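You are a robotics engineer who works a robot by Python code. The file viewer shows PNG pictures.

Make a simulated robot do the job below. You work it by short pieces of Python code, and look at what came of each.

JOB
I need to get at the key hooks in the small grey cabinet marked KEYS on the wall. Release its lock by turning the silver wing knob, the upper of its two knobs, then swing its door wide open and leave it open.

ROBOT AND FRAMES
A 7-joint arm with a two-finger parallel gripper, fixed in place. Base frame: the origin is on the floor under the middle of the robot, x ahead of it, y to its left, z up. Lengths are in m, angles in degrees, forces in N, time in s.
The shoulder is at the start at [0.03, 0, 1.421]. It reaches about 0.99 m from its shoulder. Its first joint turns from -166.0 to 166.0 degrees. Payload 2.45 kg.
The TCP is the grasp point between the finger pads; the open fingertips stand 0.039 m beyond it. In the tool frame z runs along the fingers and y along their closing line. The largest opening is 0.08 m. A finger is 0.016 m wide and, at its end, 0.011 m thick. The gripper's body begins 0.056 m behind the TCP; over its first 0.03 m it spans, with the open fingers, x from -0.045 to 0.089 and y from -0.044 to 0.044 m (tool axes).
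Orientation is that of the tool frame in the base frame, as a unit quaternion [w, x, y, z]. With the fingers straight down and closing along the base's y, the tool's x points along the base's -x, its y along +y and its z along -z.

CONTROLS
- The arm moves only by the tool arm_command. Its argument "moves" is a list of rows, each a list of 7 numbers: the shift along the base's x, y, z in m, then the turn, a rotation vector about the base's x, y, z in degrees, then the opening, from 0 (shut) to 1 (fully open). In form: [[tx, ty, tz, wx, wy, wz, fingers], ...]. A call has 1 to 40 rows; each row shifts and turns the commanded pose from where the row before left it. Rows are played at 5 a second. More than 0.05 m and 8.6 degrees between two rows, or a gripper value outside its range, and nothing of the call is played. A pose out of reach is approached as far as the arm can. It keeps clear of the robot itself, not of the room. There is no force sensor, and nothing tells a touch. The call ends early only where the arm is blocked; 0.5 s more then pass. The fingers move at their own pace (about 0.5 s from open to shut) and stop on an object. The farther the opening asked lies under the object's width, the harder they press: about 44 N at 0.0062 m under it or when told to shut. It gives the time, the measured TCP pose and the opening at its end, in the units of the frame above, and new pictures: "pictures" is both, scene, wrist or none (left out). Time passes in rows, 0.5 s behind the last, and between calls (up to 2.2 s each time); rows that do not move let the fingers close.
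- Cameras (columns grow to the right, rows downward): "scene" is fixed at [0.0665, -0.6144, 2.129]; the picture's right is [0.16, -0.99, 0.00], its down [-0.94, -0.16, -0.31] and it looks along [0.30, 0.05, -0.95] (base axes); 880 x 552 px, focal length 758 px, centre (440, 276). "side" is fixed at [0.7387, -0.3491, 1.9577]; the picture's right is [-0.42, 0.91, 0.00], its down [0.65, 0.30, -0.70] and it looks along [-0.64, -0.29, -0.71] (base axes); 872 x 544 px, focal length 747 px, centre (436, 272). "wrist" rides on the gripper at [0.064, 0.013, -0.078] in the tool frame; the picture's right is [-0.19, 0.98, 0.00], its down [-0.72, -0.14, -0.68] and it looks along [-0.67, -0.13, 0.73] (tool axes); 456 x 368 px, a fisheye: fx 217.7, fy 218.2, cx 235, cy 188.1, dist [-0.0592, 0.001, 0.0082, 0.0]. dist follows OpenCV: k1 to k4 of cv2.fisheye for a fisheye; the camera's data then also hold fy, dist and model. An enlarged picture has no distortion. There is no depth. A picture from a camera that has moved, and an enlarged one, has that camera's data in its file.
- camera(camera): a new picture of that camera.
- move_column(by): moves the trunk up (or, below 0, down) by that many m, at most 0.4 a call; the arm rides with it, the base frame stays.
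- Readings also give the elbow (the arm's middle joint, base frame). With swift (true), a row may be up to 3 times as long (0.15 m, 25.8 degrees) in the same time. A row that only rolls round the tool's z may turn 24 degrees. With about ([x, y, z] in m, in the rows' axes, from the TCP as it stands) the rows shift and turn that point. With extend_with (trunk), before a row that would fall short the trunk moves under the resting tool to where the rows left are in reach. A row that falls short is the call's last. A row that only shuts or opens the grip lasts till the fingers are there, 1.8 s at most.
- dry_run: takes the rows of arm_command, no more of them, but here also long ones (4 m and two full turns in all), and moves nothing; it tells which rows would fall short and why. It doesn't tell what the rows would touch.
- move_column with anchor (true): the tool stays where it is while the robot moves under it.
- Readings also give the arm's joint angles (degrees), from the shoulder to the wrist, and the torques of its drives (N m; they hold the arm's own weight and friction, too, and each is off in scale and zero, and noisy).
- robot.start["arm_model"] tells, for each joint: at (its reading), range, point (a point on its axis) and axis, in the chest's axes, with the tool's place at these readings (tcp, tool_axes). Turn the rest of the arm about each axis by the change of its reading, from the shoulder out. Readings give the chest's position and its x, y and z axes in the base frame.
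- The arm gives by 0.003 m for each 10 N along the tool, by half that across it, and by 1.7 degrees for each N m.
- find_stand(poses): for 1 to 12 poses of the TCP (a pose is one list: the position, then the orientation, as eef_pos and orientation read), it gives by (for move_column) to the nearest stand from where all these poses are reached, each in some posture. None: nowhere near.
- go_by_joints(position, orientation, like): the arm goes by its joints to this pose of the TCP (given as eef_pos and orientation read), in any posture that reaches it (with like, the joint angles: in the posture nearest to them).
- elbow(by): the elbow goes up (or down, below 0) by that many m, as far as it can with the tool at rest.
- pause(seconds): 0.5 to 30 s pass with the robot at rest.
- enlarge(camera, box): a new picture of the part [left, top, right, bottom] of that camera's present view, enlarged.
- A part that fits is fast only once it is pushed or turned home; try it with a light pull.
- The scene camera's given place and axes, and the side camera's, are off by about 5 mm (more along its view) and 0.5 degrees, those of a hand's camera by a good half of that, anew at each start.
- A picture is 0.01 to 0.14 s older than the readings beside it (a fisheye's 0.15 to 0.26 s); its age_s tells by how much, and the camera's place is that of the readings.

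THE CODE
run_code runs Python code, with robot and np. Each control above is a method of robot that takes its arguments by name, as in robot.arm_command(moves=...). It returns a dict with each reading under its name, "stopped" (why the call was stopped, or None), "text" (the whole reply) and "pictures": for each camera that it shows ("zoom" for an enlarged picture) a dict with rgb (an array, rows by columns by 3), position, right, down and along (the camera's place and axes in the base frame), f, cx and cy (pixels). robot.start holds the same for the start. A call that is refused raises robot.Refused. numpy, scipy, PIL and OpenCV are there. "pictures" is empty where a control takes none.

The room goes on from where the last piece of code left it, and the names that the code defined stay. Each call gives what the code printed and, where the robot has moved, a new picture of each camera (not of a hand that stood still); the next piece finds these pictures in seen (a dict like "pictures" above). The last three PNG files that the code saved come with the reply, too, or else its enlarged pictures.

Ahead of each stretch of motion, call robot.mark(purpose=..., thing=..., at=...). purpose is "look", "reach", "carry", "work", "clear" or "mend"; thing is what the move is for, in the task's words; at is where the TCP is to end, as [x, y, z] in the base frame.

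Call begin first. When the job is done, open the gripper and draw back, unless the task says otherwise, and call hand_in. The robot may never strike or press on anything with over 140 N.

Request:
begin()

```text
The code runs in /workdir/runs/start0.
time: 0.0
eef_pos: [0.0974, -0.4174, 1.4943]
orientation: [0.0, 0.0, 1.0, 0.0]
finger_gap: 0.0799
joint angles: [74.0, 4.1, -7.3, 111.5, 0.6, 64.4, -81.5]
joint torques: [-0.61, -12.79, -0.44, -9.59, 0.02, -0.22, -0.04]
elbow: [0.0429, -0.0688, 1.821]
trunk travel left (down, up): [-0.45, 0.09]
chest position: [0.0007, -0.0001, 1.4208]
chest axes: [[1.0, 0.0003, -0.0002], [-0.0003, 1.0, 0.0001], [0.0002, -0.0001, 1.0]]
at 0 s; pictures: scene, wrist, side
```

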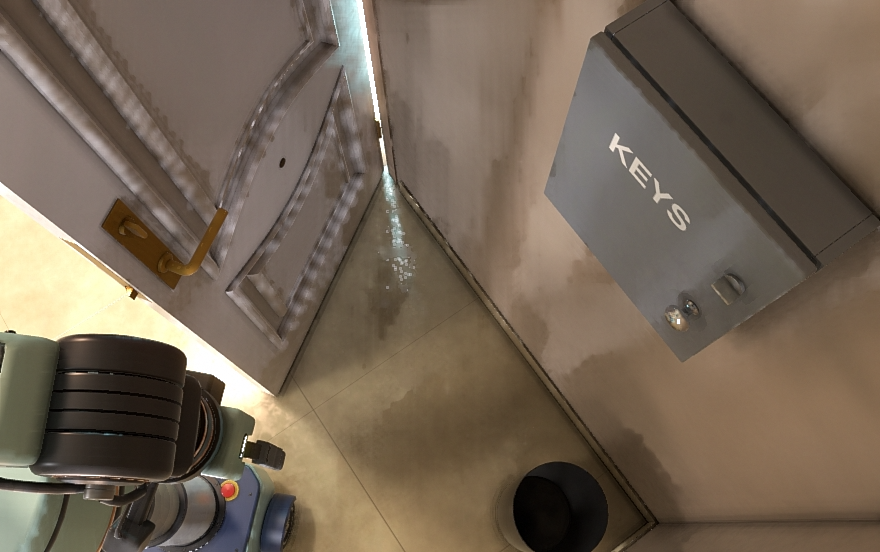

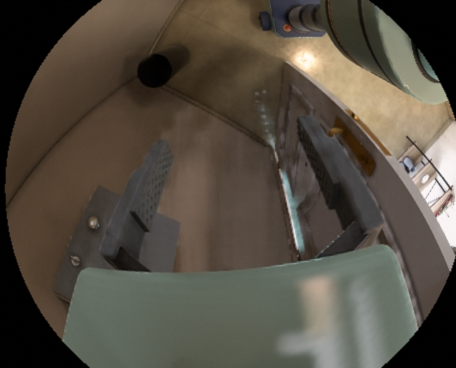

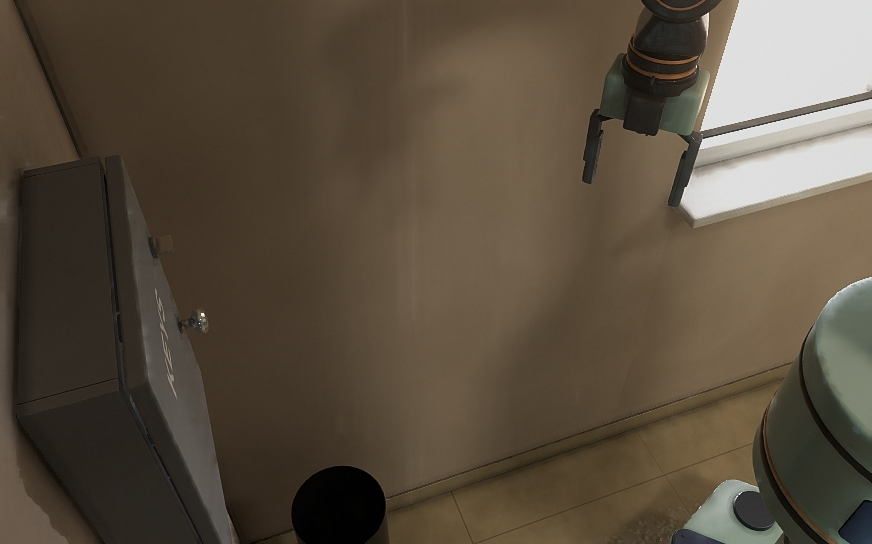

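```python
print(robot.start.keys())
print(robot.start["arm_model"])
for k,v in robot.start["pictures"].items():
    print(k,{a:b for a,b in v.items() if a!='rgb'})
from PIL import Image
z1=robot.enlarge(camera="scene",box=[640,245,780,355])
z2=robot.enlarge(camera="side",box=[110,215,250,355])
for z in (z1,z2):
    print({a:b for a,b in z["pictures"]["zoom"].items() if a!='rgb'}, z["pictures"]["zoom"]["rgb"].shape)
```

```text
dict_keys(['stopped', 'text', 'time', 'eef_pos', 'orientation', 'finger_gap', 'joint angles', 'joint torques', 'elbow', 'trunk travel left (down, up)', 'chest position', 'chest axes', 'pictures', 'arm_model'])
{'at': [73.97, 4.06, -7.28, 111.53, 0.57, 64.44, -81.49], 'range': [[-164.0, 164.0], [-84.0, 118.0], [-147.0, 147.0], [2.0, 147.0], [-164.0, 164.0], [-115.0, 115.0], [-172.0, 172.0]], 'point': [[0.0297, 0.0001, -0.1729], [0.0297, 0.0001, 0.0003], [0.0321, -0.0082, 0.1217], [0.0436, -0.0665, 0.4021], [0.0625, -0.1902, 0.3861], [0.0965, -0.4173, 0.2763], [0.0966, -0.4173, 0.2063]], 'axis': [[0.0002, -0.0001, -1.0], [0.9611, 0.2761, 0.0002], [0.0194, -0.068, 0.9975], [0.9883, 0.1524, -0.0088], [0.1338, -0.8922, -0.4313], [0.989, 0.1482, 0.0002], [0.0002, -0.0001, -1.0]], 'slides': [False, False, False, False, False, False, False], 'tcp': [0.0966, -0.4173, 0.0726], 'tool_axes': [[-1.0, -0.0002, -0.0002], [-0.0002, 1.0, -0.0001], [0.0002, -0.0001, -1.0]]}
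scene {'position': array([ 0.0665, -0.6144,  2.129 ]), 'right': array([ 0.1648, -0.9863,  0.    ]), 'down': array([-0.939 , -0.1569, -0.3059]), 'along': array([ 0.3017,  0.0504, -0.9521]), 'f': 758.3, 'cx': 440.0, 'cy': 276.0, 'age_s': 0.118}
wrist {'position': array([ 0.0336, -0.4057,  1.5715]), 'right': array([ 0.1932,  0.9811, -0.001 ]), 'down': array([ 0.7184, -0.1407,  0.6812]), 'along': array([ 0.6683, -0.1323, -0.732 ]), 'f': 217.7, 'cx': 235.0, 'cy': 188.1, 'fy': 218.2, 'dist': array([-0.0592,  0.001 ,  0.0082,  0.    ]), 'model': 'fisheye', 'age_s': 0.218}
side {'position': array([ 0.7387, -0.3491,  1.9577]), 'right': array([-0.4181,  0.9084,  0.    ]), 'down': array([ 0.6482,  0.2984, -0.7006]), 'along': array([-0.6364, -0.293 , -0.7135]), 'f': 747.3, 'cx': 436.0, 'cy': 272.0, 'age_s': 0.119}
{'position': array([ 0.0665, -0.6144,  2.129 ]), 'right': array([ 0.1648, -0.9863,  0.    ]), 'down': array([-0.939 , -0.1569, -0.3059]), 'along': array([ 0.3017,  0.0504, -0.9521]), 'f': 3805.3, 'cx': -914.9, 'cy': 155.6, 'age_s': 0.118} (552, 880, 3)
{'position': array([ 0.7387, -0.3491,  1.9577]), 'right': array([-0.4181,  0.9084,  0.    ]), 'down': array([ 0.6482,  0.2984, -0.7006]), 'along': array([-0.6364, -0.293 , -0.7135]), 'f': 2903.8, 'cx': 1430.7, 'cy': 221.5, 'age_s': 0.119} (544, 872, 3)
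at 0 s; pictures: 002_zoom.png, 003_zoom.png
```

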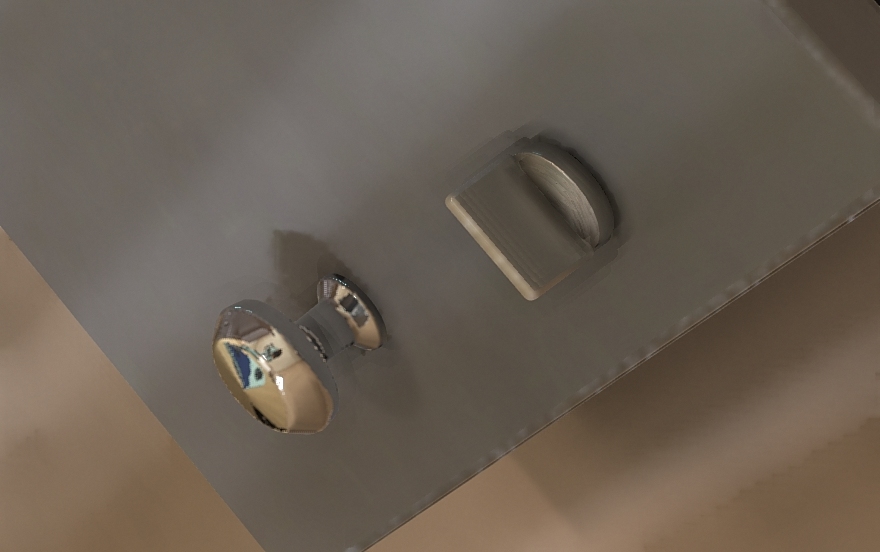

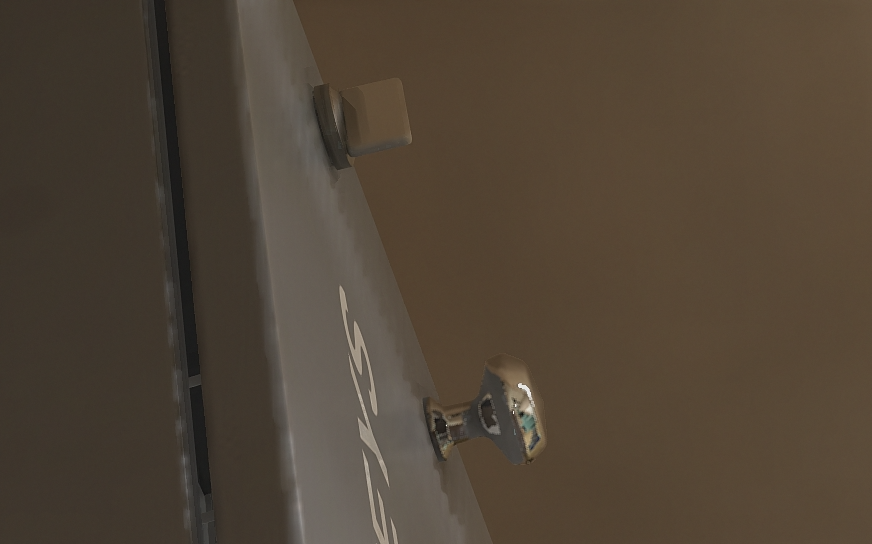

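```python
Z1=z1["pictures"]["zoom"]; Z2=z2["pictures"]["zoom"]
def ray(c,u,v):
    d=np.array(c['along'])+np.array(c['right'])*(u-c['cx'])/c['f']+np.array(c['down'])*(v-c['cy'])/c.get('fy',c['f'])
    return np.array(c['position']),d/np.linalg.norm(d)
def tri(*rs):
    A=np.zeros((3,3));b=np.zeros(3)
    for o,d in rs:
        M=np.eye(3)-np.outer(d,d);A+=M;b+=M@o
    p=np.linalg.solve(A,b)
    return p,[round(float(np.linalg.norm(np.cross(p-o,d))),4) for o,d in rs]
def proj(c,p):
    q=np.array(p)-c['position']
    z=q@c['along']
    return np.array([c['cx']+c['f']*(q@c['right'])/z,c['cy']+c['f']*(q@c['down'])/z])
SC=robot.start['pictures']['scene'];SD=robot.start['pictures']['side']
np.set_printoptions(precision=4,suppress=True)
print('wing A',tri(ray(Z1,449,200),ray(Z2,410,141)))
print('wing B',tri(ray(Z1,534,297),ray(Z2,401,80)))
print('knob',tri(ray(Z1,272,372),ray(Z2,520,410)))
print('knob base',tri(ray(Z1,352,312),ray(Z2,435,428)))
z3=robot.enlarge(camera="scene",box=[530,0,880,370])
z4=robot.enlarge(camera="side",box=[0,130,300,544])
Z3=z3["pictures"]["zoom"]; Z4=z4["pictures"]["zoom"]
```

```text
wing A (array([ 0.3325, -0.8462,  1.402 ]), [0.0002, 0.0002])
wing B (array([ 0.3146, -0.8634,  1.4032]), [0.0003, 0.0003])
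knob (array([ 0.3275, -0.8459,  1.2837]), [0.0007, 0.0007])
knob base (array([ 0.3447, -0.8633,  1.2848]), [0.0, 0.0])
at 0 s; pictures: 004_zoom.png, 005_zoom.png
```

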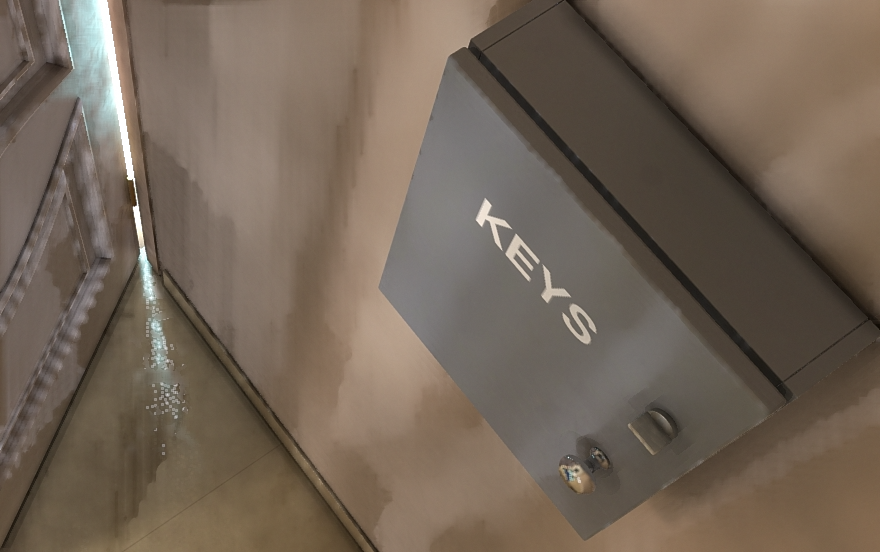

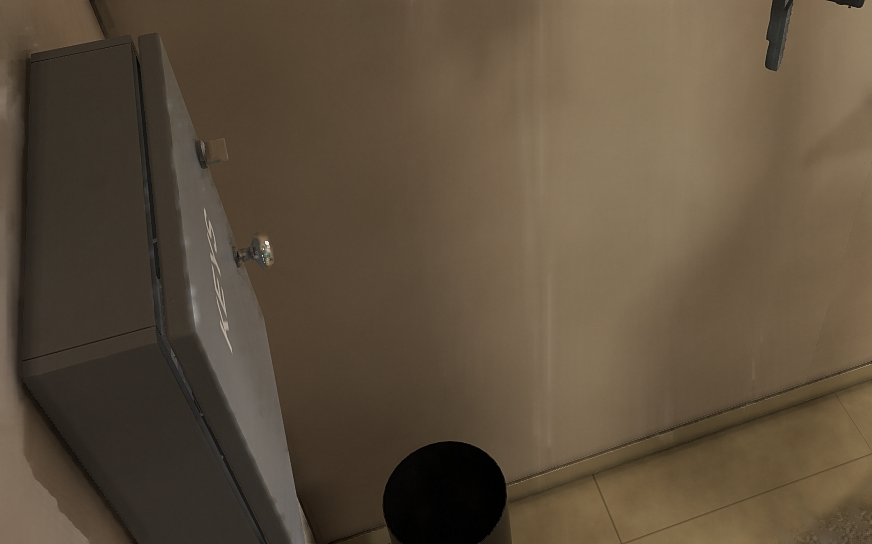

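```python
zs={}
zs['s_tl']=robot.enlarge(camera="scene",box=[560,0,700,88])["pictures"]["zoom"]
zs['s_tr']=robot.enlarge(camera="scene",box=[750,205,880,305])["pictures"]["zoom"]
zs['d_t']=robot.enlarge(camera="side",box=[10,330,190,460])["pictures"]["zoom"]
print('door top hinge front',tri(ray(Z3,450,55),ray(Z4,194,334)))
print('door top free front',tri(ray(Z3,768,413),ray(Z4,159,34)))
print('body top free front',tri(ray(Z3,792,397),ray(Z4,131,36)))
print('body top hinge front',tri(ray(Z3,470,40),ray(Z4,157,343)))
print('door bottom free',tri(ray(Z3,586,540),ray(Z4,264,316)))
print('K',tri(ray(Z3,486,199),ray(Z4,221,326)))
```

```text
door top hinge front (array([ 0.5284, -0.6847,  1.5011]), [0.0015, 0.0015])
door top free front (array([ 0.3163, -0.8933,  1.5024]), [0.0003, 0.0003])
body top free front (array([ 0.3287, -0.9075,  1.5039]), [0.001, 0.001])
body top hinge front (array([ 0.5421, -0.6973,  1.5021]), [0.0002, 0.0002])
door bottom free (array([ 0.3141, -0.8968,  1.1415]), [0.0012, 0.0012])
K (array([ 0.4768, -0.7323,  1.4179]), [0.0005, 0.0005])
at 0 s; pictures: 006_zoom.png, 007_zoom.png, 008_zoom.png
```

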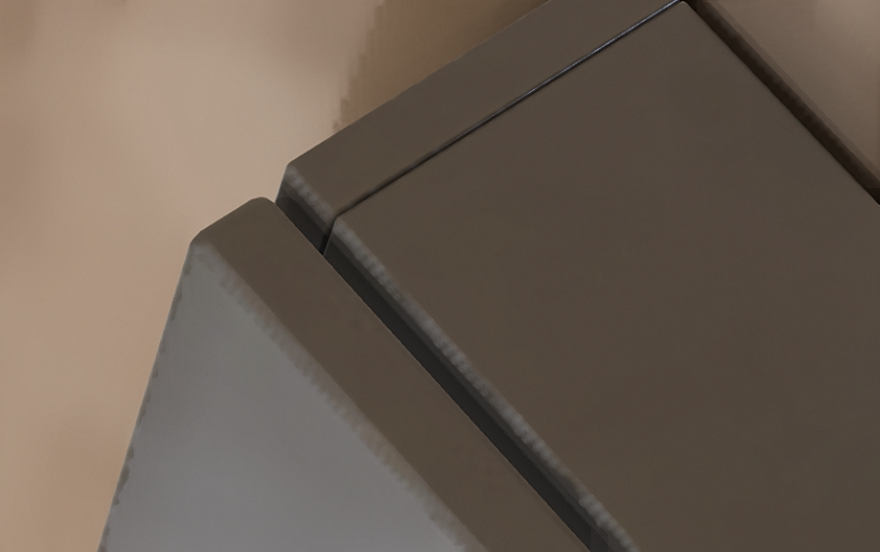

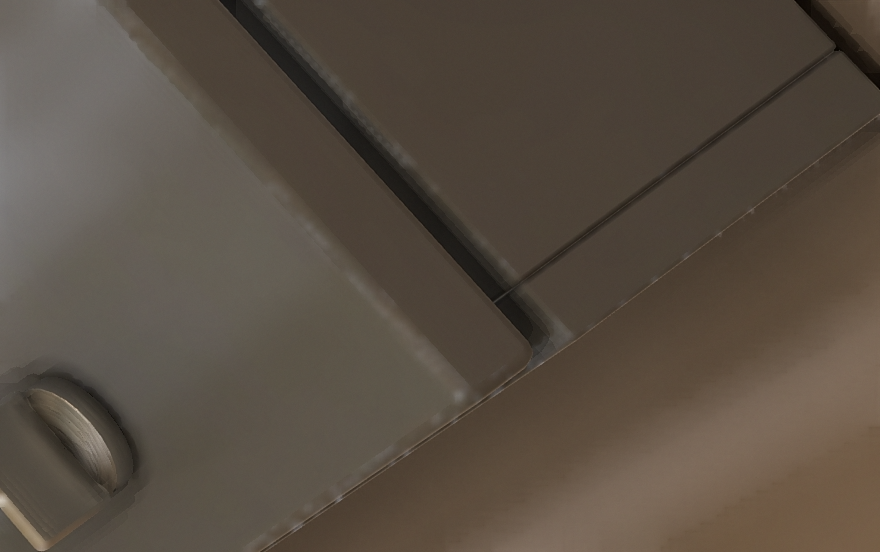

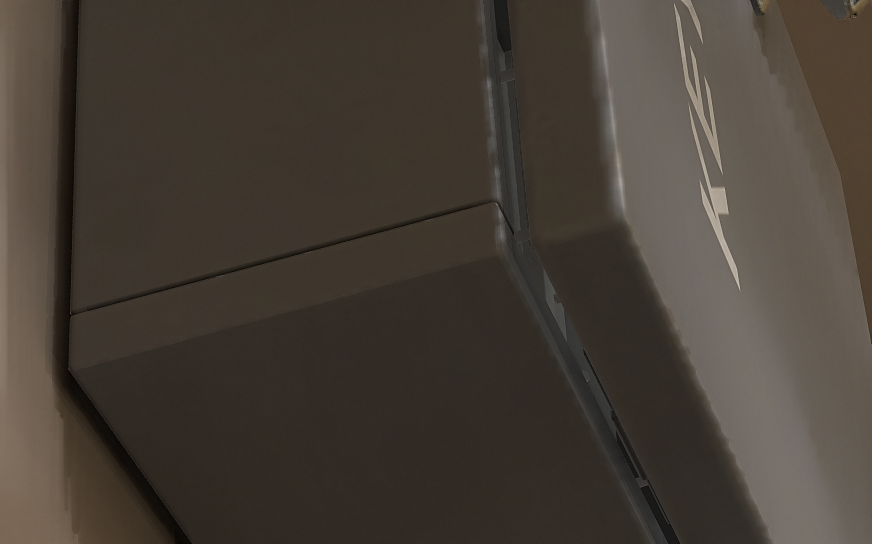

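```python
g=robot.enlarge(camera="side",box=[540,0,780,230])["pictures"]["zoom"]
g2=robot.enlarge(camera="scene",box=[0,130,400,420])["pictures"]["zoom"]
g3=robot.enlarge(camera="wrist",box=[40,170,200,310])["pictures"]["zoom"]
def onz(c,u,v,z):
    o,d=ray(c,u,v);return o+d*(z-o[2])/d[2]
for nm,(u,v) in dict(roomdoor_free=(280,395),roomdoor_hinge=(385,170),corner=(650,523),skirt=(400,190)).items():
    print(nm,onz(SC,u,v,0.0))
```

```text
roomdoor_free [ 0.321  -0.1165  0.    ]
roomdoor_hinge [ 1.0522 -0.2776  0.    ]
corner [ 0.1505 -1.1687  0.    ]
skirt [ 0.9936 -0.3354  0.    ]
at 0 s; pictures: 009_zoom.png, 010_zoom.png, 011_zoom.png
```

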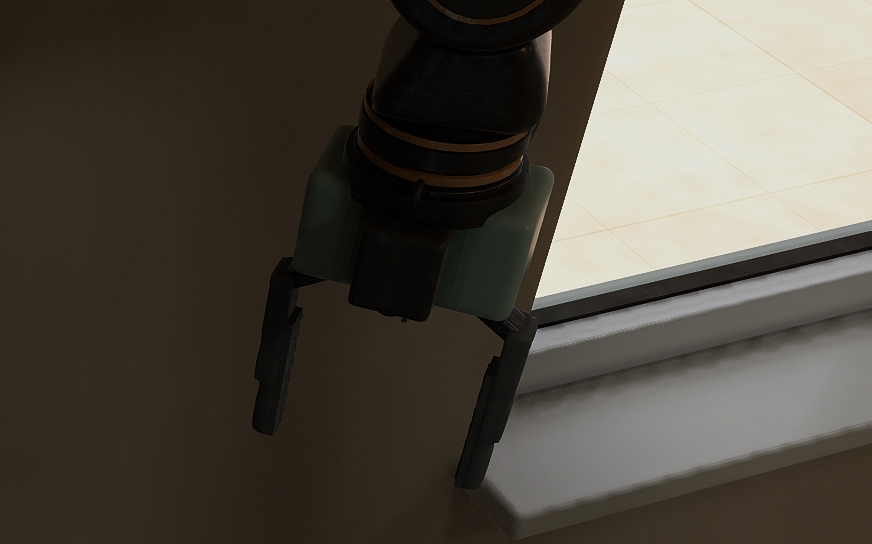

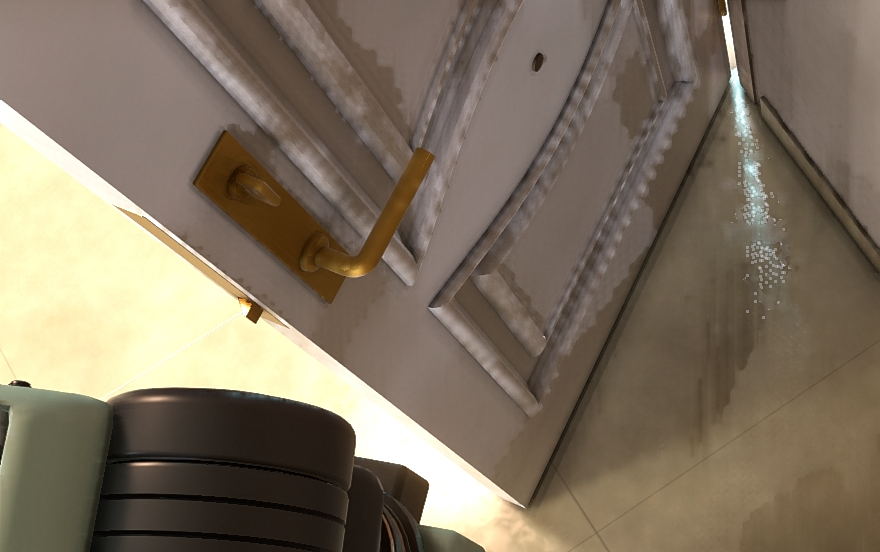

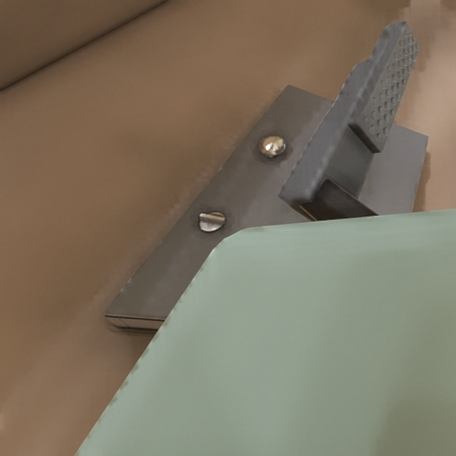

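```python
from scipy.spatial.transform import Rotation as R, Slerp
from scipy.optimize import least_squares
AM=robot.start['arm_model']
def q2R(q): return R.from_quat([q[1],q[2],q[3],q[0]])
def R2q(r):
    x=r.as_quat();return [float(x[3]),float(x[0]),float(x[1]),float(x[2])]
def fk(q,chest=np.array([0.0007,-0.0001,1.4208])):
    Rt=np.eye(3);t=np.zeros(3);pts=[]
    for i in range(7):
        p=np.array(AM['point'][i]);a=np.array(AM['axis'][i]);a=a/np.linalg.norm(a)
        pts.append(Rt@p+t+chest)
        Ri=R.from_rotvec(a*np.radians(q[i]-AM['at'][i])).as_matrix()
        t=Rt@(p-Ri@p)+t;Rt=Rt@Ri
    return Rt@np.array(AM['tcp'])+t+chest,Rt@np.array(AM['tool_axes']).T,np.array(pts)
ang=np.radians(44.5)
e=np.array([np.cos(ang),np.sin(ang),0]);n=np.array([-np.sin(ang),np.cos(ang),0]);up=np.array([0,0,1.])
W=np.array([0.3235,-0.8548,1.4026]);K=np.array([0.3275,-0.8459,1.2837])
Rw=R.from_matrix(np.array([np.cross(up,-n),up,-n]).T)
print(Rw.as_matrix())
p0=np.array(robot.start['eef_pos']);R0=q2R(robot.start['orientation'])
pre=W+n*0.10
def row(pa,Ra,pb,Rb,g): return [*map(float,(pb-pa)),*map(float,np.degrees((Rb*Ra.inv()).as_rotvec())),float(g)]
for s in (1,-1):
    rows=[row(p0,R0,pre,Rw,0.4),row(pre,Rw,W+n*0.035,Rw,0.4),[0,0,0,*(n*90*s),0]]
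    r=robot.dry_run(moves=rows);print(r['text'])
print(r.keys())
```

```text
[[ 0.7133  0.      0.7009]
 [ 0.7009  0.     -0.7133]
 [ 0.      1.      0.    ]]
every row is in reach
every row is in reach
dict_keys(['stopped', 'text', 'every row is in reach', 'pictures'])
at 0 s; pictures: scene, wrist, side
```

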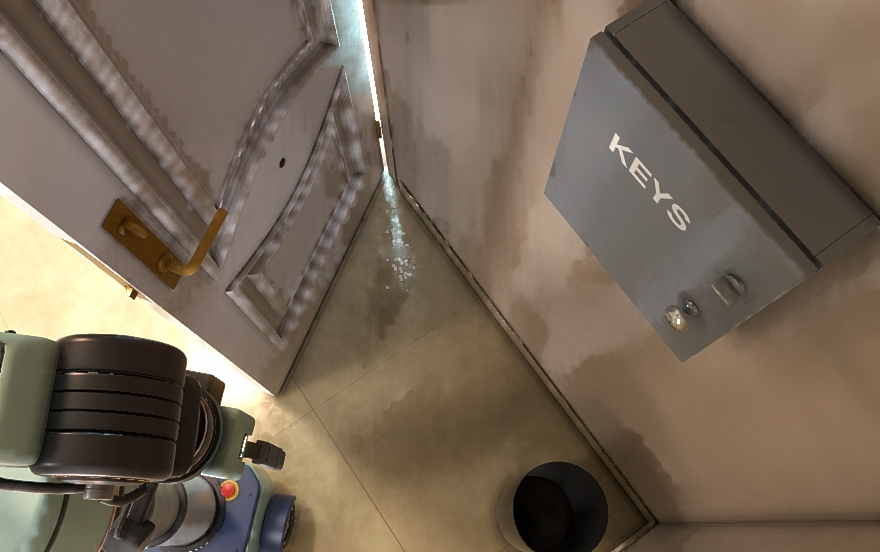

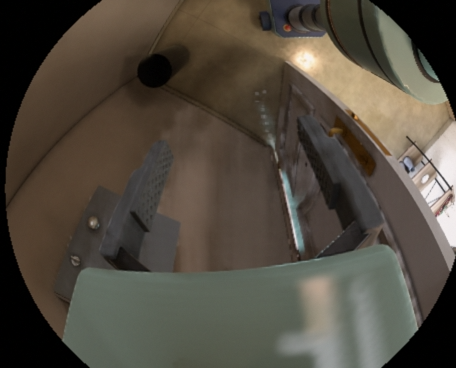

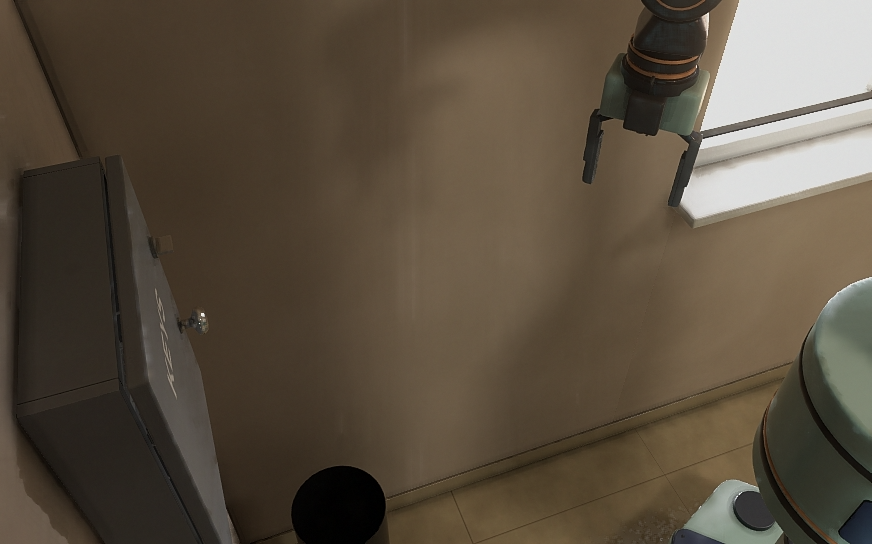

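```python
LIM=np.array(AM['range'])
def ik(p,Rm,q0):
    q0=np.array(q0,float)
    def f(q):
        pp,RR,_=fk(q)
        return np.r_[(pp-p)*1000,R.from_matrix(RR@Rm.as_matrix().T).as_rotvec()*300,(q-q0)*0.02]
    s=least_squares(f,np.clip(q0,LIM[:,0]+1e-3,LIM[:,1]-1e-3),bounds=(LIM[:,0],LIM[:,1]))
    return s.x,np.linalg.norm(s.fun[:6])
def path(pa,Ra,pb,Rb,N):
    sl=Slerp([0,1],R.concatenate([Ra,Rb]))
    return [(pa+(pb-pa)*t,sl(t)) for t in np.linspace(0,1,N+1)[1:]]
def sim(ps,q):
    for p,Rm in ps:
        q,er=ik(p,Rm,q)
    return q,er
q0=robot.start['joint angles']
Rw=R.from_matrix(np.array([-e,-up,-n]).T)
qa,er=sim(path(p0,R0,pre,Rw,12),q0);print(qa,er,fk(qa)[2][3])
qb,er=sim(path(pre,Rw,W+n*0.035,Rw,3),qa);print(qb,er,fk(qb)[2][3])
for s in (1,-1):
    rows=[row(p0,R0,pre,Rw,0.4),row(pre,Rw,W+n*0.035,Rw,0.4),[0,0,0,*(n*90*s),0]]
    r=robot.dry_run(moves=rows);print(r['text'])
H=np.array([0.535,-0.691,0])
def rz(a): return R.from_euler('z',a,degrees=True)
for tilt in (0,30,45):
  for yawf in (0,0.3,0.5):
    q=qb;print('tilt',tilt,'yawf',yawf)
    Rk=R.from_rotvec(e*np.radians(tilt))*Rw
    for a in range(0,121,10):
        kp=H+rz(-a).apply(K-H);Rm=rz(-a*(1-yawf))*Rk
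        p=kp-Rm.as_matrix()[:,2]*0.035
        q,er=ik(p,Rm,q)
        if a in(0,60,90,110): print('  ',a,q.round(0),round(er,1),'elb',fk(q)[2][3].round(2),'wr',fk(q)[2][5].round(2),Rm.as_matrix()[:,2].round(2))
```

```text
[ 121.7043   91.4398   89.1578   81.3373  -12.6094   -5.2602 -168.6507] 0.004701704934808646 [-0.149  -0.3658  1.4103]
[ 111.3758   92.3641   90.9202   66.3723  -13.3444   -0.4905 -169.201 ] 0.0012295847459247485 [-0.0805 -0.3918  1.405 ]
every row is in reach
every row is in reach
tilt 0 yawf 0
   0 [109.  93.  73.  65. -83. -17. -92.] 0.1 elb [-0.07 -0.39  1.39] wr [ 0.16 -0.68  1.28] [ 0.7  -0.71 -0.  ]
   60 [  92.   77.   59.  111.   19. -115. -142.] 0.0 elb [ 0.05 -0.4   1.49] wr [ 0.36 -0.36  1.28] [-0.27 -0.96  0.  ]
   90 [  49.   65.   27.   86.   85. -115. -120.] 0.0 elb [ 0.3  -0.28  1.56] wr [ 0.55 -0.32  1.28] [-0.71 -0.7   0.  ]
   110 [  23.   78.  -13.   48.  124. -115. -141.] 0.0 elb [ 0.4  -0.17  1.46] wr [ 0.68 -0.34  1.28] [-0.91 -0.41 -0.  ]
tilt 0 yawf 0.3
   0 [109.  93.  73.  65. -83. -17. -92.] 0.1 elb [-0.07 -0.39  1.39] wr [ 0.16 -0.68  1.28] [ 0.7  -0.71 -0.  ]
   60 [ 103.   78.   60.  121.    2. -101. -148.] 0.0 elb [-0.03 -0.4   1.48] wr [ 0.29 -0.35  1.28] [ 0.04 -1.    0.  ]
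   90 [  63.   64.   40.  109.   55. -115. -119.] 0.0 elb [ 0.22 -0.32  1.57] wr [ 0.46 -0.26  1.28] [-0.32 -0.95  0.  ]
   110 [  44.   67.   31.   86.   77. -115. -123.] 0.0 elb [ 0.32 -0.25  1.55] wr [ 0.59 -0.24  1.28] [-0.54 -0.84  0.  ]
tilt 0 yawf 0.5
   0 [109.  93.  73.  65. -83. -17. -92.] 0.1 elb [-0.07 -0.39  1.39] wr [ 0.16 -0.68  1.28] [ 0.7  -0.71 -0.  ]
   60 [ 110.   77.   58.  124.   -8.  -88. -146.] 0.0 elb [-0.07 -0.39  1.49] wr [ 0.24 -0.36  1.28] [ 0.25 -0.97  0.  ]
   90 [  77.   68.   50.  122.   28. -115. -129.] 0.0 elb [ 0.15 -0.37  1.55] wr [ 0.38 -0.24  1.28] [-0.01 -1.   -0.  ]
   110 [  56.   66.   42.  106.   52. -115. -123.] 0.0 elb [ 0.27 -0.3   1.56] wr [ 0.5  -0.21  1.28] [-0.18 -0.98  0.  ]
tilt 30 yawf 0
   0 [  99.   71.   48.   60.   -5.   11. -139.] 0.0 elb [-0.   -0.39  1.52] wr [ 0.18 -0.7   1.4 ] [ 0.61 -0.62 -0.5 ]
   60 [  74.   43.   30.  111.   68.  -63. -130.] 0.0 elb [ 0.13 -0.29  1.69] wr [ 0.35 -0.39  1.4 ] [-0.23 -0.83 -0.5 ]
   90 [  57.   53.   34.   91.   99.  -93. -125.] 0.0 elb [ 0.24 -0.28  1.64] wr [ 0.53 -0.34  1.4 ] [-0.62 -0.61 -0.5 ]
   110 [  45.   67.   33.   60.  111. -112. -125.] 0.0 elb [ 0.32 -0.26  1.55] wr [ 0.65 -0.36  1.4 ] [-0.79 -0.36 -0.5 ]
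tilt 30 yawf 0.3
   0 [  99.   71.   48.   60.   -5.   11. -139.] 0.0 elb [-0.   -0.39  1.52] wr [ 0.18 -0.7   1.4 ] [ 0.61 -0.62 -0.5 ]
   60 [  84.   41.   34.  120.   47.  -55. -128.] 0.0 elb [ 0.08 -0.29  1.7 ] wr [ 0.29 -0.38  1.4 ] [ 0.04 -0.87 -0.5 ]
   90 [  65.   47.   39.  111.   79.  -80. -126.] 0.0 elb [ 0.19 -0.28  1.68] wr [ 0.45 -0.29  1.4 ] [-0.27 -0.82 -0.5 ]
   110 [  53.   56.   40.   91.   92.  -95. -128.] 0.0 elb [ 0.27 -0.27  1.62] wr [ 0.57 -0.27  1.4 ] [-0.47 -0.73 -0.5 ]
tilt 30 yawf 0.5
   0 [  99.   71.   48.   60.   -5.   11. -139.] 0.0 elb [-0.   -0.39  1.52] wr [ 0.18 -0.7   1.4 ] [ 0.61 -0.62 -0.5 ]
   60 [  93.   42.   39.  123.   32.  -48. -129.] 0.0 elb [ 0.04 -0.29  1.7 ] wr [ 0.25 -0.39  1.4 ] [ 0.22 -0.84 -0.5 ]
   90 [  74.   44.   43.  122.   61.  -71. -128.] 0.0 elb [ 0.14 -0.28  1.69] wr [ 0.38 -0.28  1.4 ] [-0.01 -0.87 -0.5 ]
   110 [  61.   51.   45.  107.   76.  -84. -130.] 0.0 elb [ 0.22 -0.28  1.65] wr [ 0.5  -0.24  1.4 ] [-0.16 -0.85 -0.5 ]
tilt 45 yawf 0
   0 [  92.   71.   44.   47.  -24.   32. -117.] 0.0 elb [ 0.05 -0.39  1.53] wr [ 0.21 -0.73  1.45] [ 0.5  -0.5  -0.71]
   60 [ 14.  52. -57. 107.  18.  11. -48.] 0.0 elb [ 0.34 -0.11  1.66] wr [ 0.34 -0.43  1.45] [-0.19 -0.68 -0.71]
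   90 [ -3.  69. -71.  93.  22.  51. -13.] 0.0 elb [ 0.41 -0.01  1.56] wr [ 0.5  -0.37  1.45] [-0.5  -0.5  -0.71]
   110 [  2.  76. -72.  67.  24.  83.   8.] 0.0 elb [ 0.42 -0.05  1.51] wr [ 0.61 -0.37  1.45] [-0.64 -0.29 -0.71]
tilt 45 yawf 0.3
   0 [  92.   71.   44.   47.  -24.   32. -117.] 0.0 elb [ 0.05 -0.39  1.53] wr [ 0.21 -0.73  1.45] [ 0.5  -0.5  -0.71]
   60 [ 28.  39. -38. 113.  20.  -5. -75.] 0.0 elb [ 0.26 -0.15  1.72] wr [ 0.29 -0.42  1.45] [ 0.03 -0.71 -0.71]
   90 [ -9.  61. -70. 109.  31.  24. -44.] 0.0 elb [0.39 0.02 1.61] wr [ 0.43 -0.32  1.45] [-0.22 -0.67 -0.71]
   110 [-12.  73. -75.  91.  30.  50. -22.] 0.0 elb [0.42 0.04 1.53] wr [ 0.55 -0.3   1.45] [-0.38 -0.6  -0.71]
tilt 45 yawf 0.5
   0 [  92.   71.   44.   47.  -24.   32. -117.] 0.0 elb [ 0.05 -0.39  1.53] wr [ 0.21 -0.73  1.45] [ 0.5  -0.5  -0.71]
   60 [ 49.  33. -16. 116.  14. -11. -89.] 0.0 elb [ 0.19 -0.2   1.74] wr [ 0.25 -0.43  1.45] [ 0.18 -0.68 -0.71]
   90 [ -3.  47. -58. 118.  42.   4. -75.] 0.0 elb [ 0.34 -0.02  1.68] wr [ 0.38 -0.31  1.45] [-0.01 -0.71 -0.71]
   110 [-16.  66. -73. 105.  41.  29. -51.] 0.0 elb [0.4  0.07 1.57] wr [ 0.49 -0.28  1.45] [-0.13 -0.7  -0.71]
at 0 s; pictures: scene, wrist, side
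```

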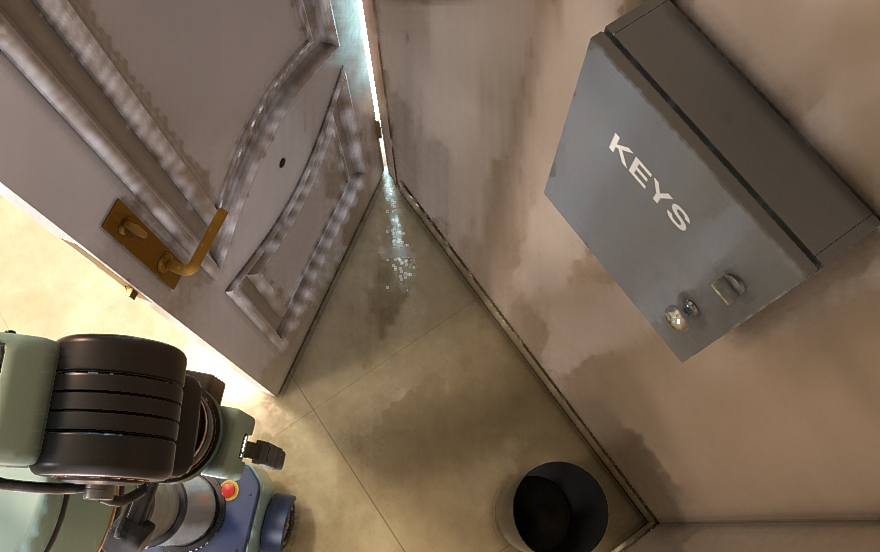

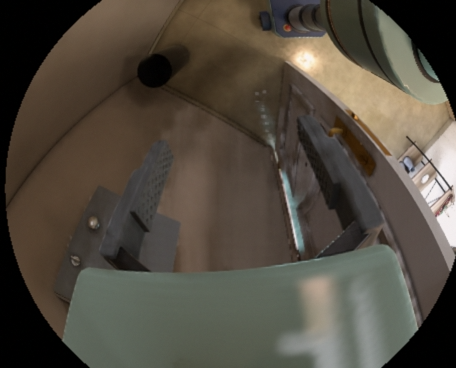

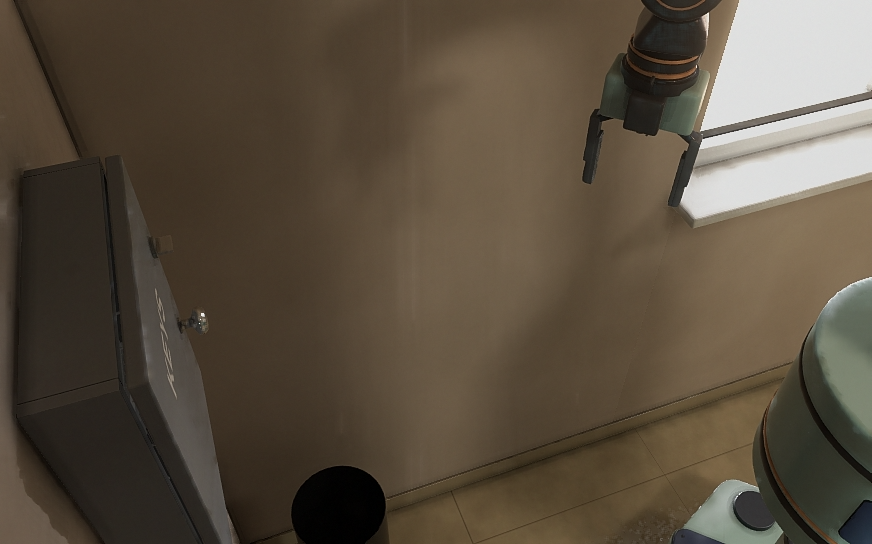

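```python
state={'p':p0.copy(),'R':R0,'g':1.0}
def ease(N):
    t=np.linspace(0,1,N+1)[1:]
    v=np.minimum(1,np.minimum((np.arange(N)+1)/2.5,(N-np.arange(N))/2.5))
    return np.cumsum(v)/v.sum()
def rows_for(poses):
    rows=[];p,Rm=state['p'],state['R']
    for pp,RR,g in poses:
        rows.append(row(p,Rm,pp,RR,g));p,Rm=pp,RR
    return rows
def line(pb,Rb,gb,N,frm=None):
    pa,Ra,ga=frm or (state['p'],state['R'],state['g'])
    sl=Slerp([0,1],R.concatenate([Ra,Rb]))
    return [(pa+(pb-pa)*t,sl(min(t,1)),ga+(gb-ga)*t) for t in ease(N)]
def play(poses,**kw):
    r=robot.arm_command(moves=rows_for(poses),**kw)
    state['p'],state['R'],state['g']=poses[-1]
    rep(r);return r
def rep(r):
    print(r['text'])
    dp=np.array(r['eef_pos'])-state['p'];dr=np.degrees((q2R(r['orientation'])*state['R'].inv()).as_rotvec())
    print('err pos (e,n,z) mm',np.array([dp@e,dp@n,dp[2]])*1000,'rot (e,n,z)',np.array([dr@e,dr@n,dr[2]]))
ps=line(pre,Rw,0.35,16)
rr=np.array(rows_for(ps));print(np.linalg.norm(rr[:,:3],axis=1).max(),np.linalg.norm(rr[:,3:6],axis=1).max())
robot.mark(purpose="reach",thing="silver wing knob",at=[float(x) for x in pre])
r=play(ps)
```

```text
0.028358393208301573 6.822442870988534
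time: 5.5
eef_pos: [0.2524, -0.7826, 1.4031]
orientation: [-0.267, 0.268, -0.654, 0.655]
finger_gap: 0.028
joint angles: [121.8, 90.6, 88.6, 81.3, -17.2, -5.3, -163.2]
joint torques: [0.03, -27.07, 12.37, -0.47, -0.24, -0.39, -0.09]
elbow: [-0.1483, -0.3652, 1.4143]
joints allow a turn about the tool's z of: [360.0, -200.0]
trunk travel left (down, up): [-0.45, 0.09]
chest position: [0.0004, -0.0011, 1.4181]
chest axes: [[1.0, 0.0, -0.0002], [0.0, 1.0, 0.0003], [0.0002, -0.0003, 1.0]]
err pos (e,n,z) mm [-0.1065  1.3313  0.5   ] rot (e,n,z) [-0.0443  0.1057 -0.0395]
at 6 s; pictures: scene, wrist, side
```

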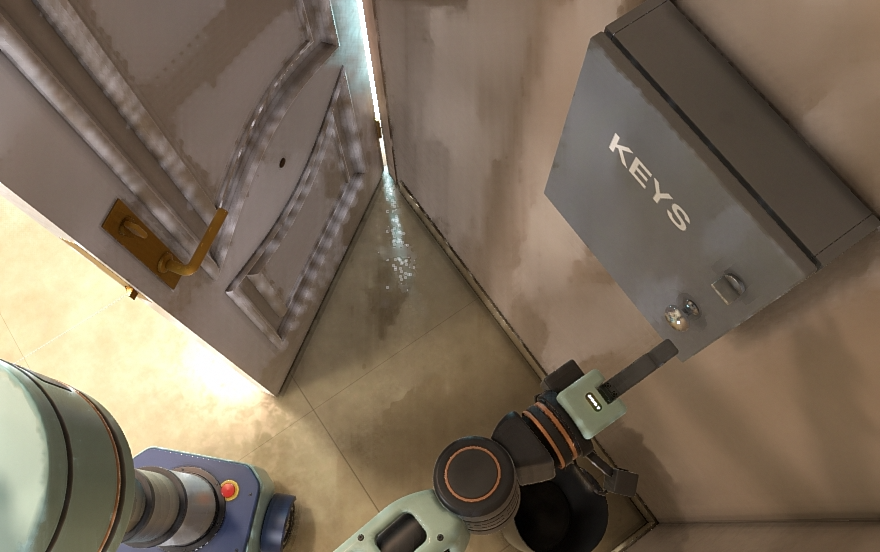

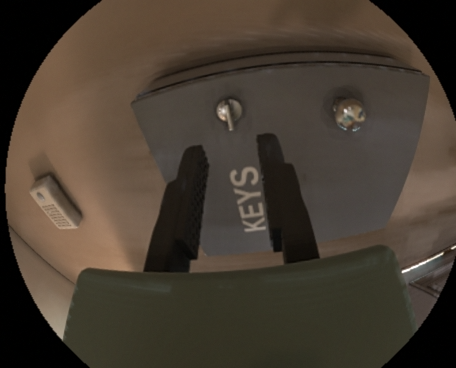

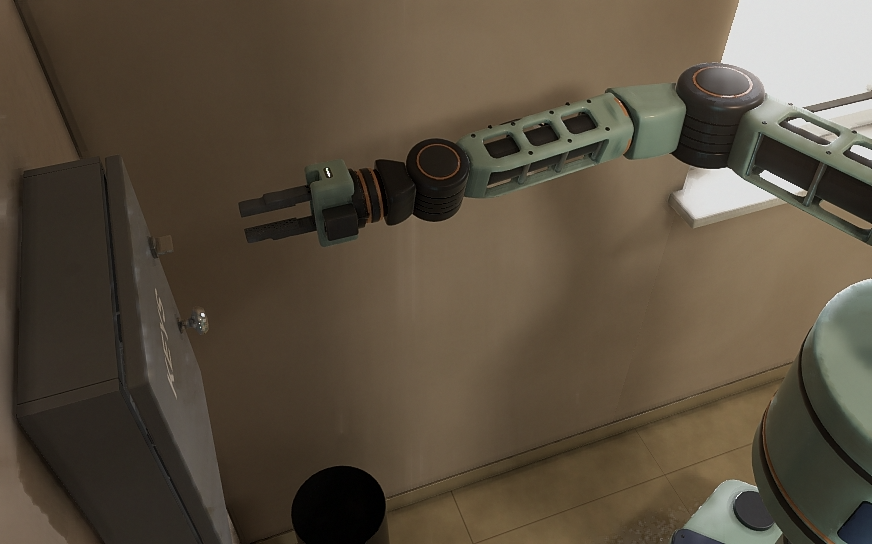

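```python
A1=robot.enlarge(camera="scene",box=[610,260,770,380])["pictures"]["zoom"]
A2=robot.enlarge(camera="side",box=[135,170,305,276])["pictures"]["zoom"]
A3=robot.enlarge(camera="wrist",box=[175,75,295,195])["pictures"]["zoom"]
for A in (A1,A2,A3): print({a:b for a,b in A.items() if a!='rgb'})
```

```text
{'position': array([ 0.0665, -0.6144,  2.129 ]), 'right': array([ 0.1648, -0.9863,  0.    ]), 'down': array([-0.939 , -0.1569, -0.3059]), 'along': array([ 0.3017,  0.0504, -0.9521]), 'f': 3488.2, 'cx': -710.0, 'cy': 73.6, 'age_s': 0.09}
{'position': array([ 0.7387, -0.3491,  1.9577]), 'right': array([-0.4181,  0.9084,  0.    ]), 'down': array([ 0.6482,  0.2984, -0.7006]), 'along': array([-0.6364, -0.293 , -0.7135]), 'f': 3833.3, 'cx': 1544.0, 'cy': 523.3, 'age_s': 0.091}
{'position': array([ 0.1511, -0.774 ,  1.3902]), 'right': array([ 0.1383,  0.134 , -0.9813]), 'down': array([0.0357, 0.9894, 0.1402]), 'along': array([ 0.9898, -0.0545,  0.1321]), 'f': 710.2, 'cx': 227.8, 'cy': 430.3, 'age_s': 0.223}
at 6 s; pictures: 020_zoom.png, 021_zoom.png, 022_zoom.png
```

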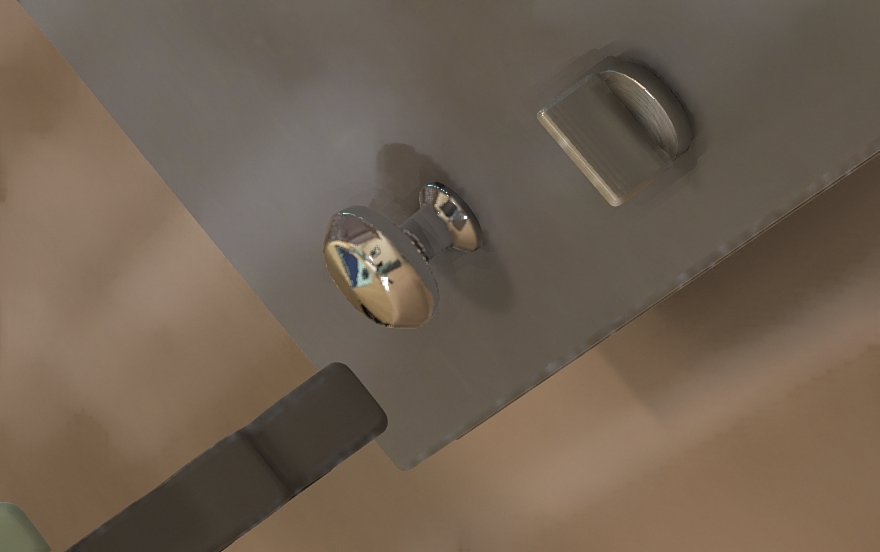

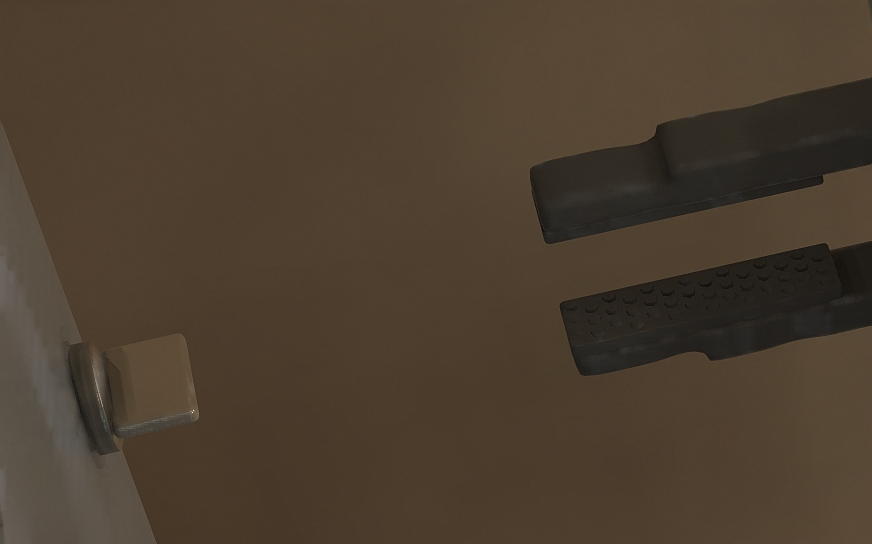

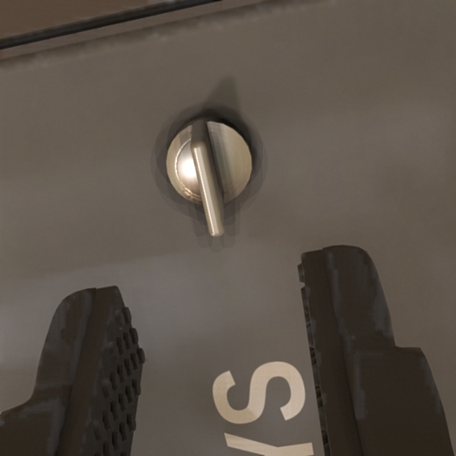

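```python
tcp=np.array(r['eef_pos']);Rt=q2R(r['orientation'])
def enz(p,o=None):
    d=np.array(p)-(tcp if o is None else o);return np.array([d@e,d@n,d[2]])*1000
def T(nm,*rs):
    p,er=tri(*rs);print(nm,p,'rel tcp enz',enz(p).round(1),er);return p
T('upper finger tip mid top',ray(A1,364,391),ray(A2,535,195))
T('upper finger step',ray(A1,268,462),ray(A2,668,150))
a=T('wing L top front',ray(A1,539,114),ray(A2,197,412))
b=T('wing R top front',ray(A1,616,207),ray(A2,184,333))
T('wing L 3',ray(A1,539,114),ray(A2,197,412),ray(A3,213,236))
T('wing R 3',ray(A1,616,207),ray(A2,184,333),ray(A3,195,143))
# wrist rays alone on plane of wing front
def onplane(c,u,v,p,nn):
    o,d=ray(c,u,v);return o+d*((p-o)@nn)/(d@nn)
for uv in [(217,237),(199,142)]:
    print(enz(onplane(A3,*uv,(a+b)/2,n)))
for off in (0.018,0.020,0.022):print('disc',off,enz(onplane(A3,209,163,(a+b)/2-n*off,n)))
# finger tips in wrist camera
for uv in [(118,287),(144,355),(302,253)]:
    for y in ([0.014] if uv[0]<200 else [-0.014]):
        print(uv,enz(onplane(A3,*uv,tcp+up*y,up)))
T('disc top front',ray(A1,650,105),ray(A2,95,385))
import cv2
def show(A,pts,name,s=1):
    im=np.ascontiguousarray(A['rgb']).copy()
    im=np.clip((im/255.)**0.6*255,0,255).astype(np.uint8)
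    if s!=1: im=cv2.resize(im,None,fx=s,fy=s,interpolation=cv2.INTER_CUBIC)
    for p in pts:
        u,v=proj(A,p)*s;cv2.circle(im,(int(round(u)),int(round(v))),2,(255,0,0),-1)
    Image.fromarray(im).save(name)
tips=[tcp+Rt.apply([x,y,0.039]) for x in(-.008,.008) for y in(-.014,.014,-.025,.025)]
show(A1,tips,'a1.png');show(A2,tips,'a2.png');show(A3,tips+[a,b],'a3.png',2)
```

```text
upper finger tip mid top [ 0.2598 -0.8081  1.4198] rel tcp enz [-12.6 -23.3  16.7] [0.0, 0.0]
upper finger step [ 0.2399 -0.7876  1.4247] rel tcp enz [-12.4   5.2  21.6] [0.0009, 0.0009]
wing L top front [ 0.3322 -0.8457  1.4033] rel tcp enz [  12.7 -100.9    0.2] [0.0, 0.0]
wing R top front [ 0.3139 -0.8634  1.4035] rel tcp enz [ -12.8 -100.7    0.4] [0.0002, 0.0002]
wing L 3 [ 0.3336 -0.84    1.4101] rel tcp enz [ 17.7 -97.9   7. ] [0.0053, 0.003, 0.0047]
wing R 3 [ 0.3158 -0.8576  1.4098] rel tcp enz [ -7.4 -98.    6.7] [0.0054, 0.0026, 0.0049]
[  24.7276 -100.8013    8.2041]
[  -1.2996 -100.8013    7.3791]
disc 0.018 [  11.4719 -118.8013    7.9681]
disc 0.02 [  12.2649 -120.8013    8.1811]
disc 0.022 [  13.058  -122.8013    8.3941]
(118, 287) [-14.3308 -14.4271  14.    ]
(144, 355) [ -0.5596 -15.7508  14.    ]
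(302, 253) [  36.8726 -105.9161  -14.    ]
disc top front [ 0.3368 -0.868   1.4064] rel tcp enz [   0.4 -120.1    3.3] [0.0004, 0.0004]
at 6 s; pictures: a1.png, a2.png, a3.png
```

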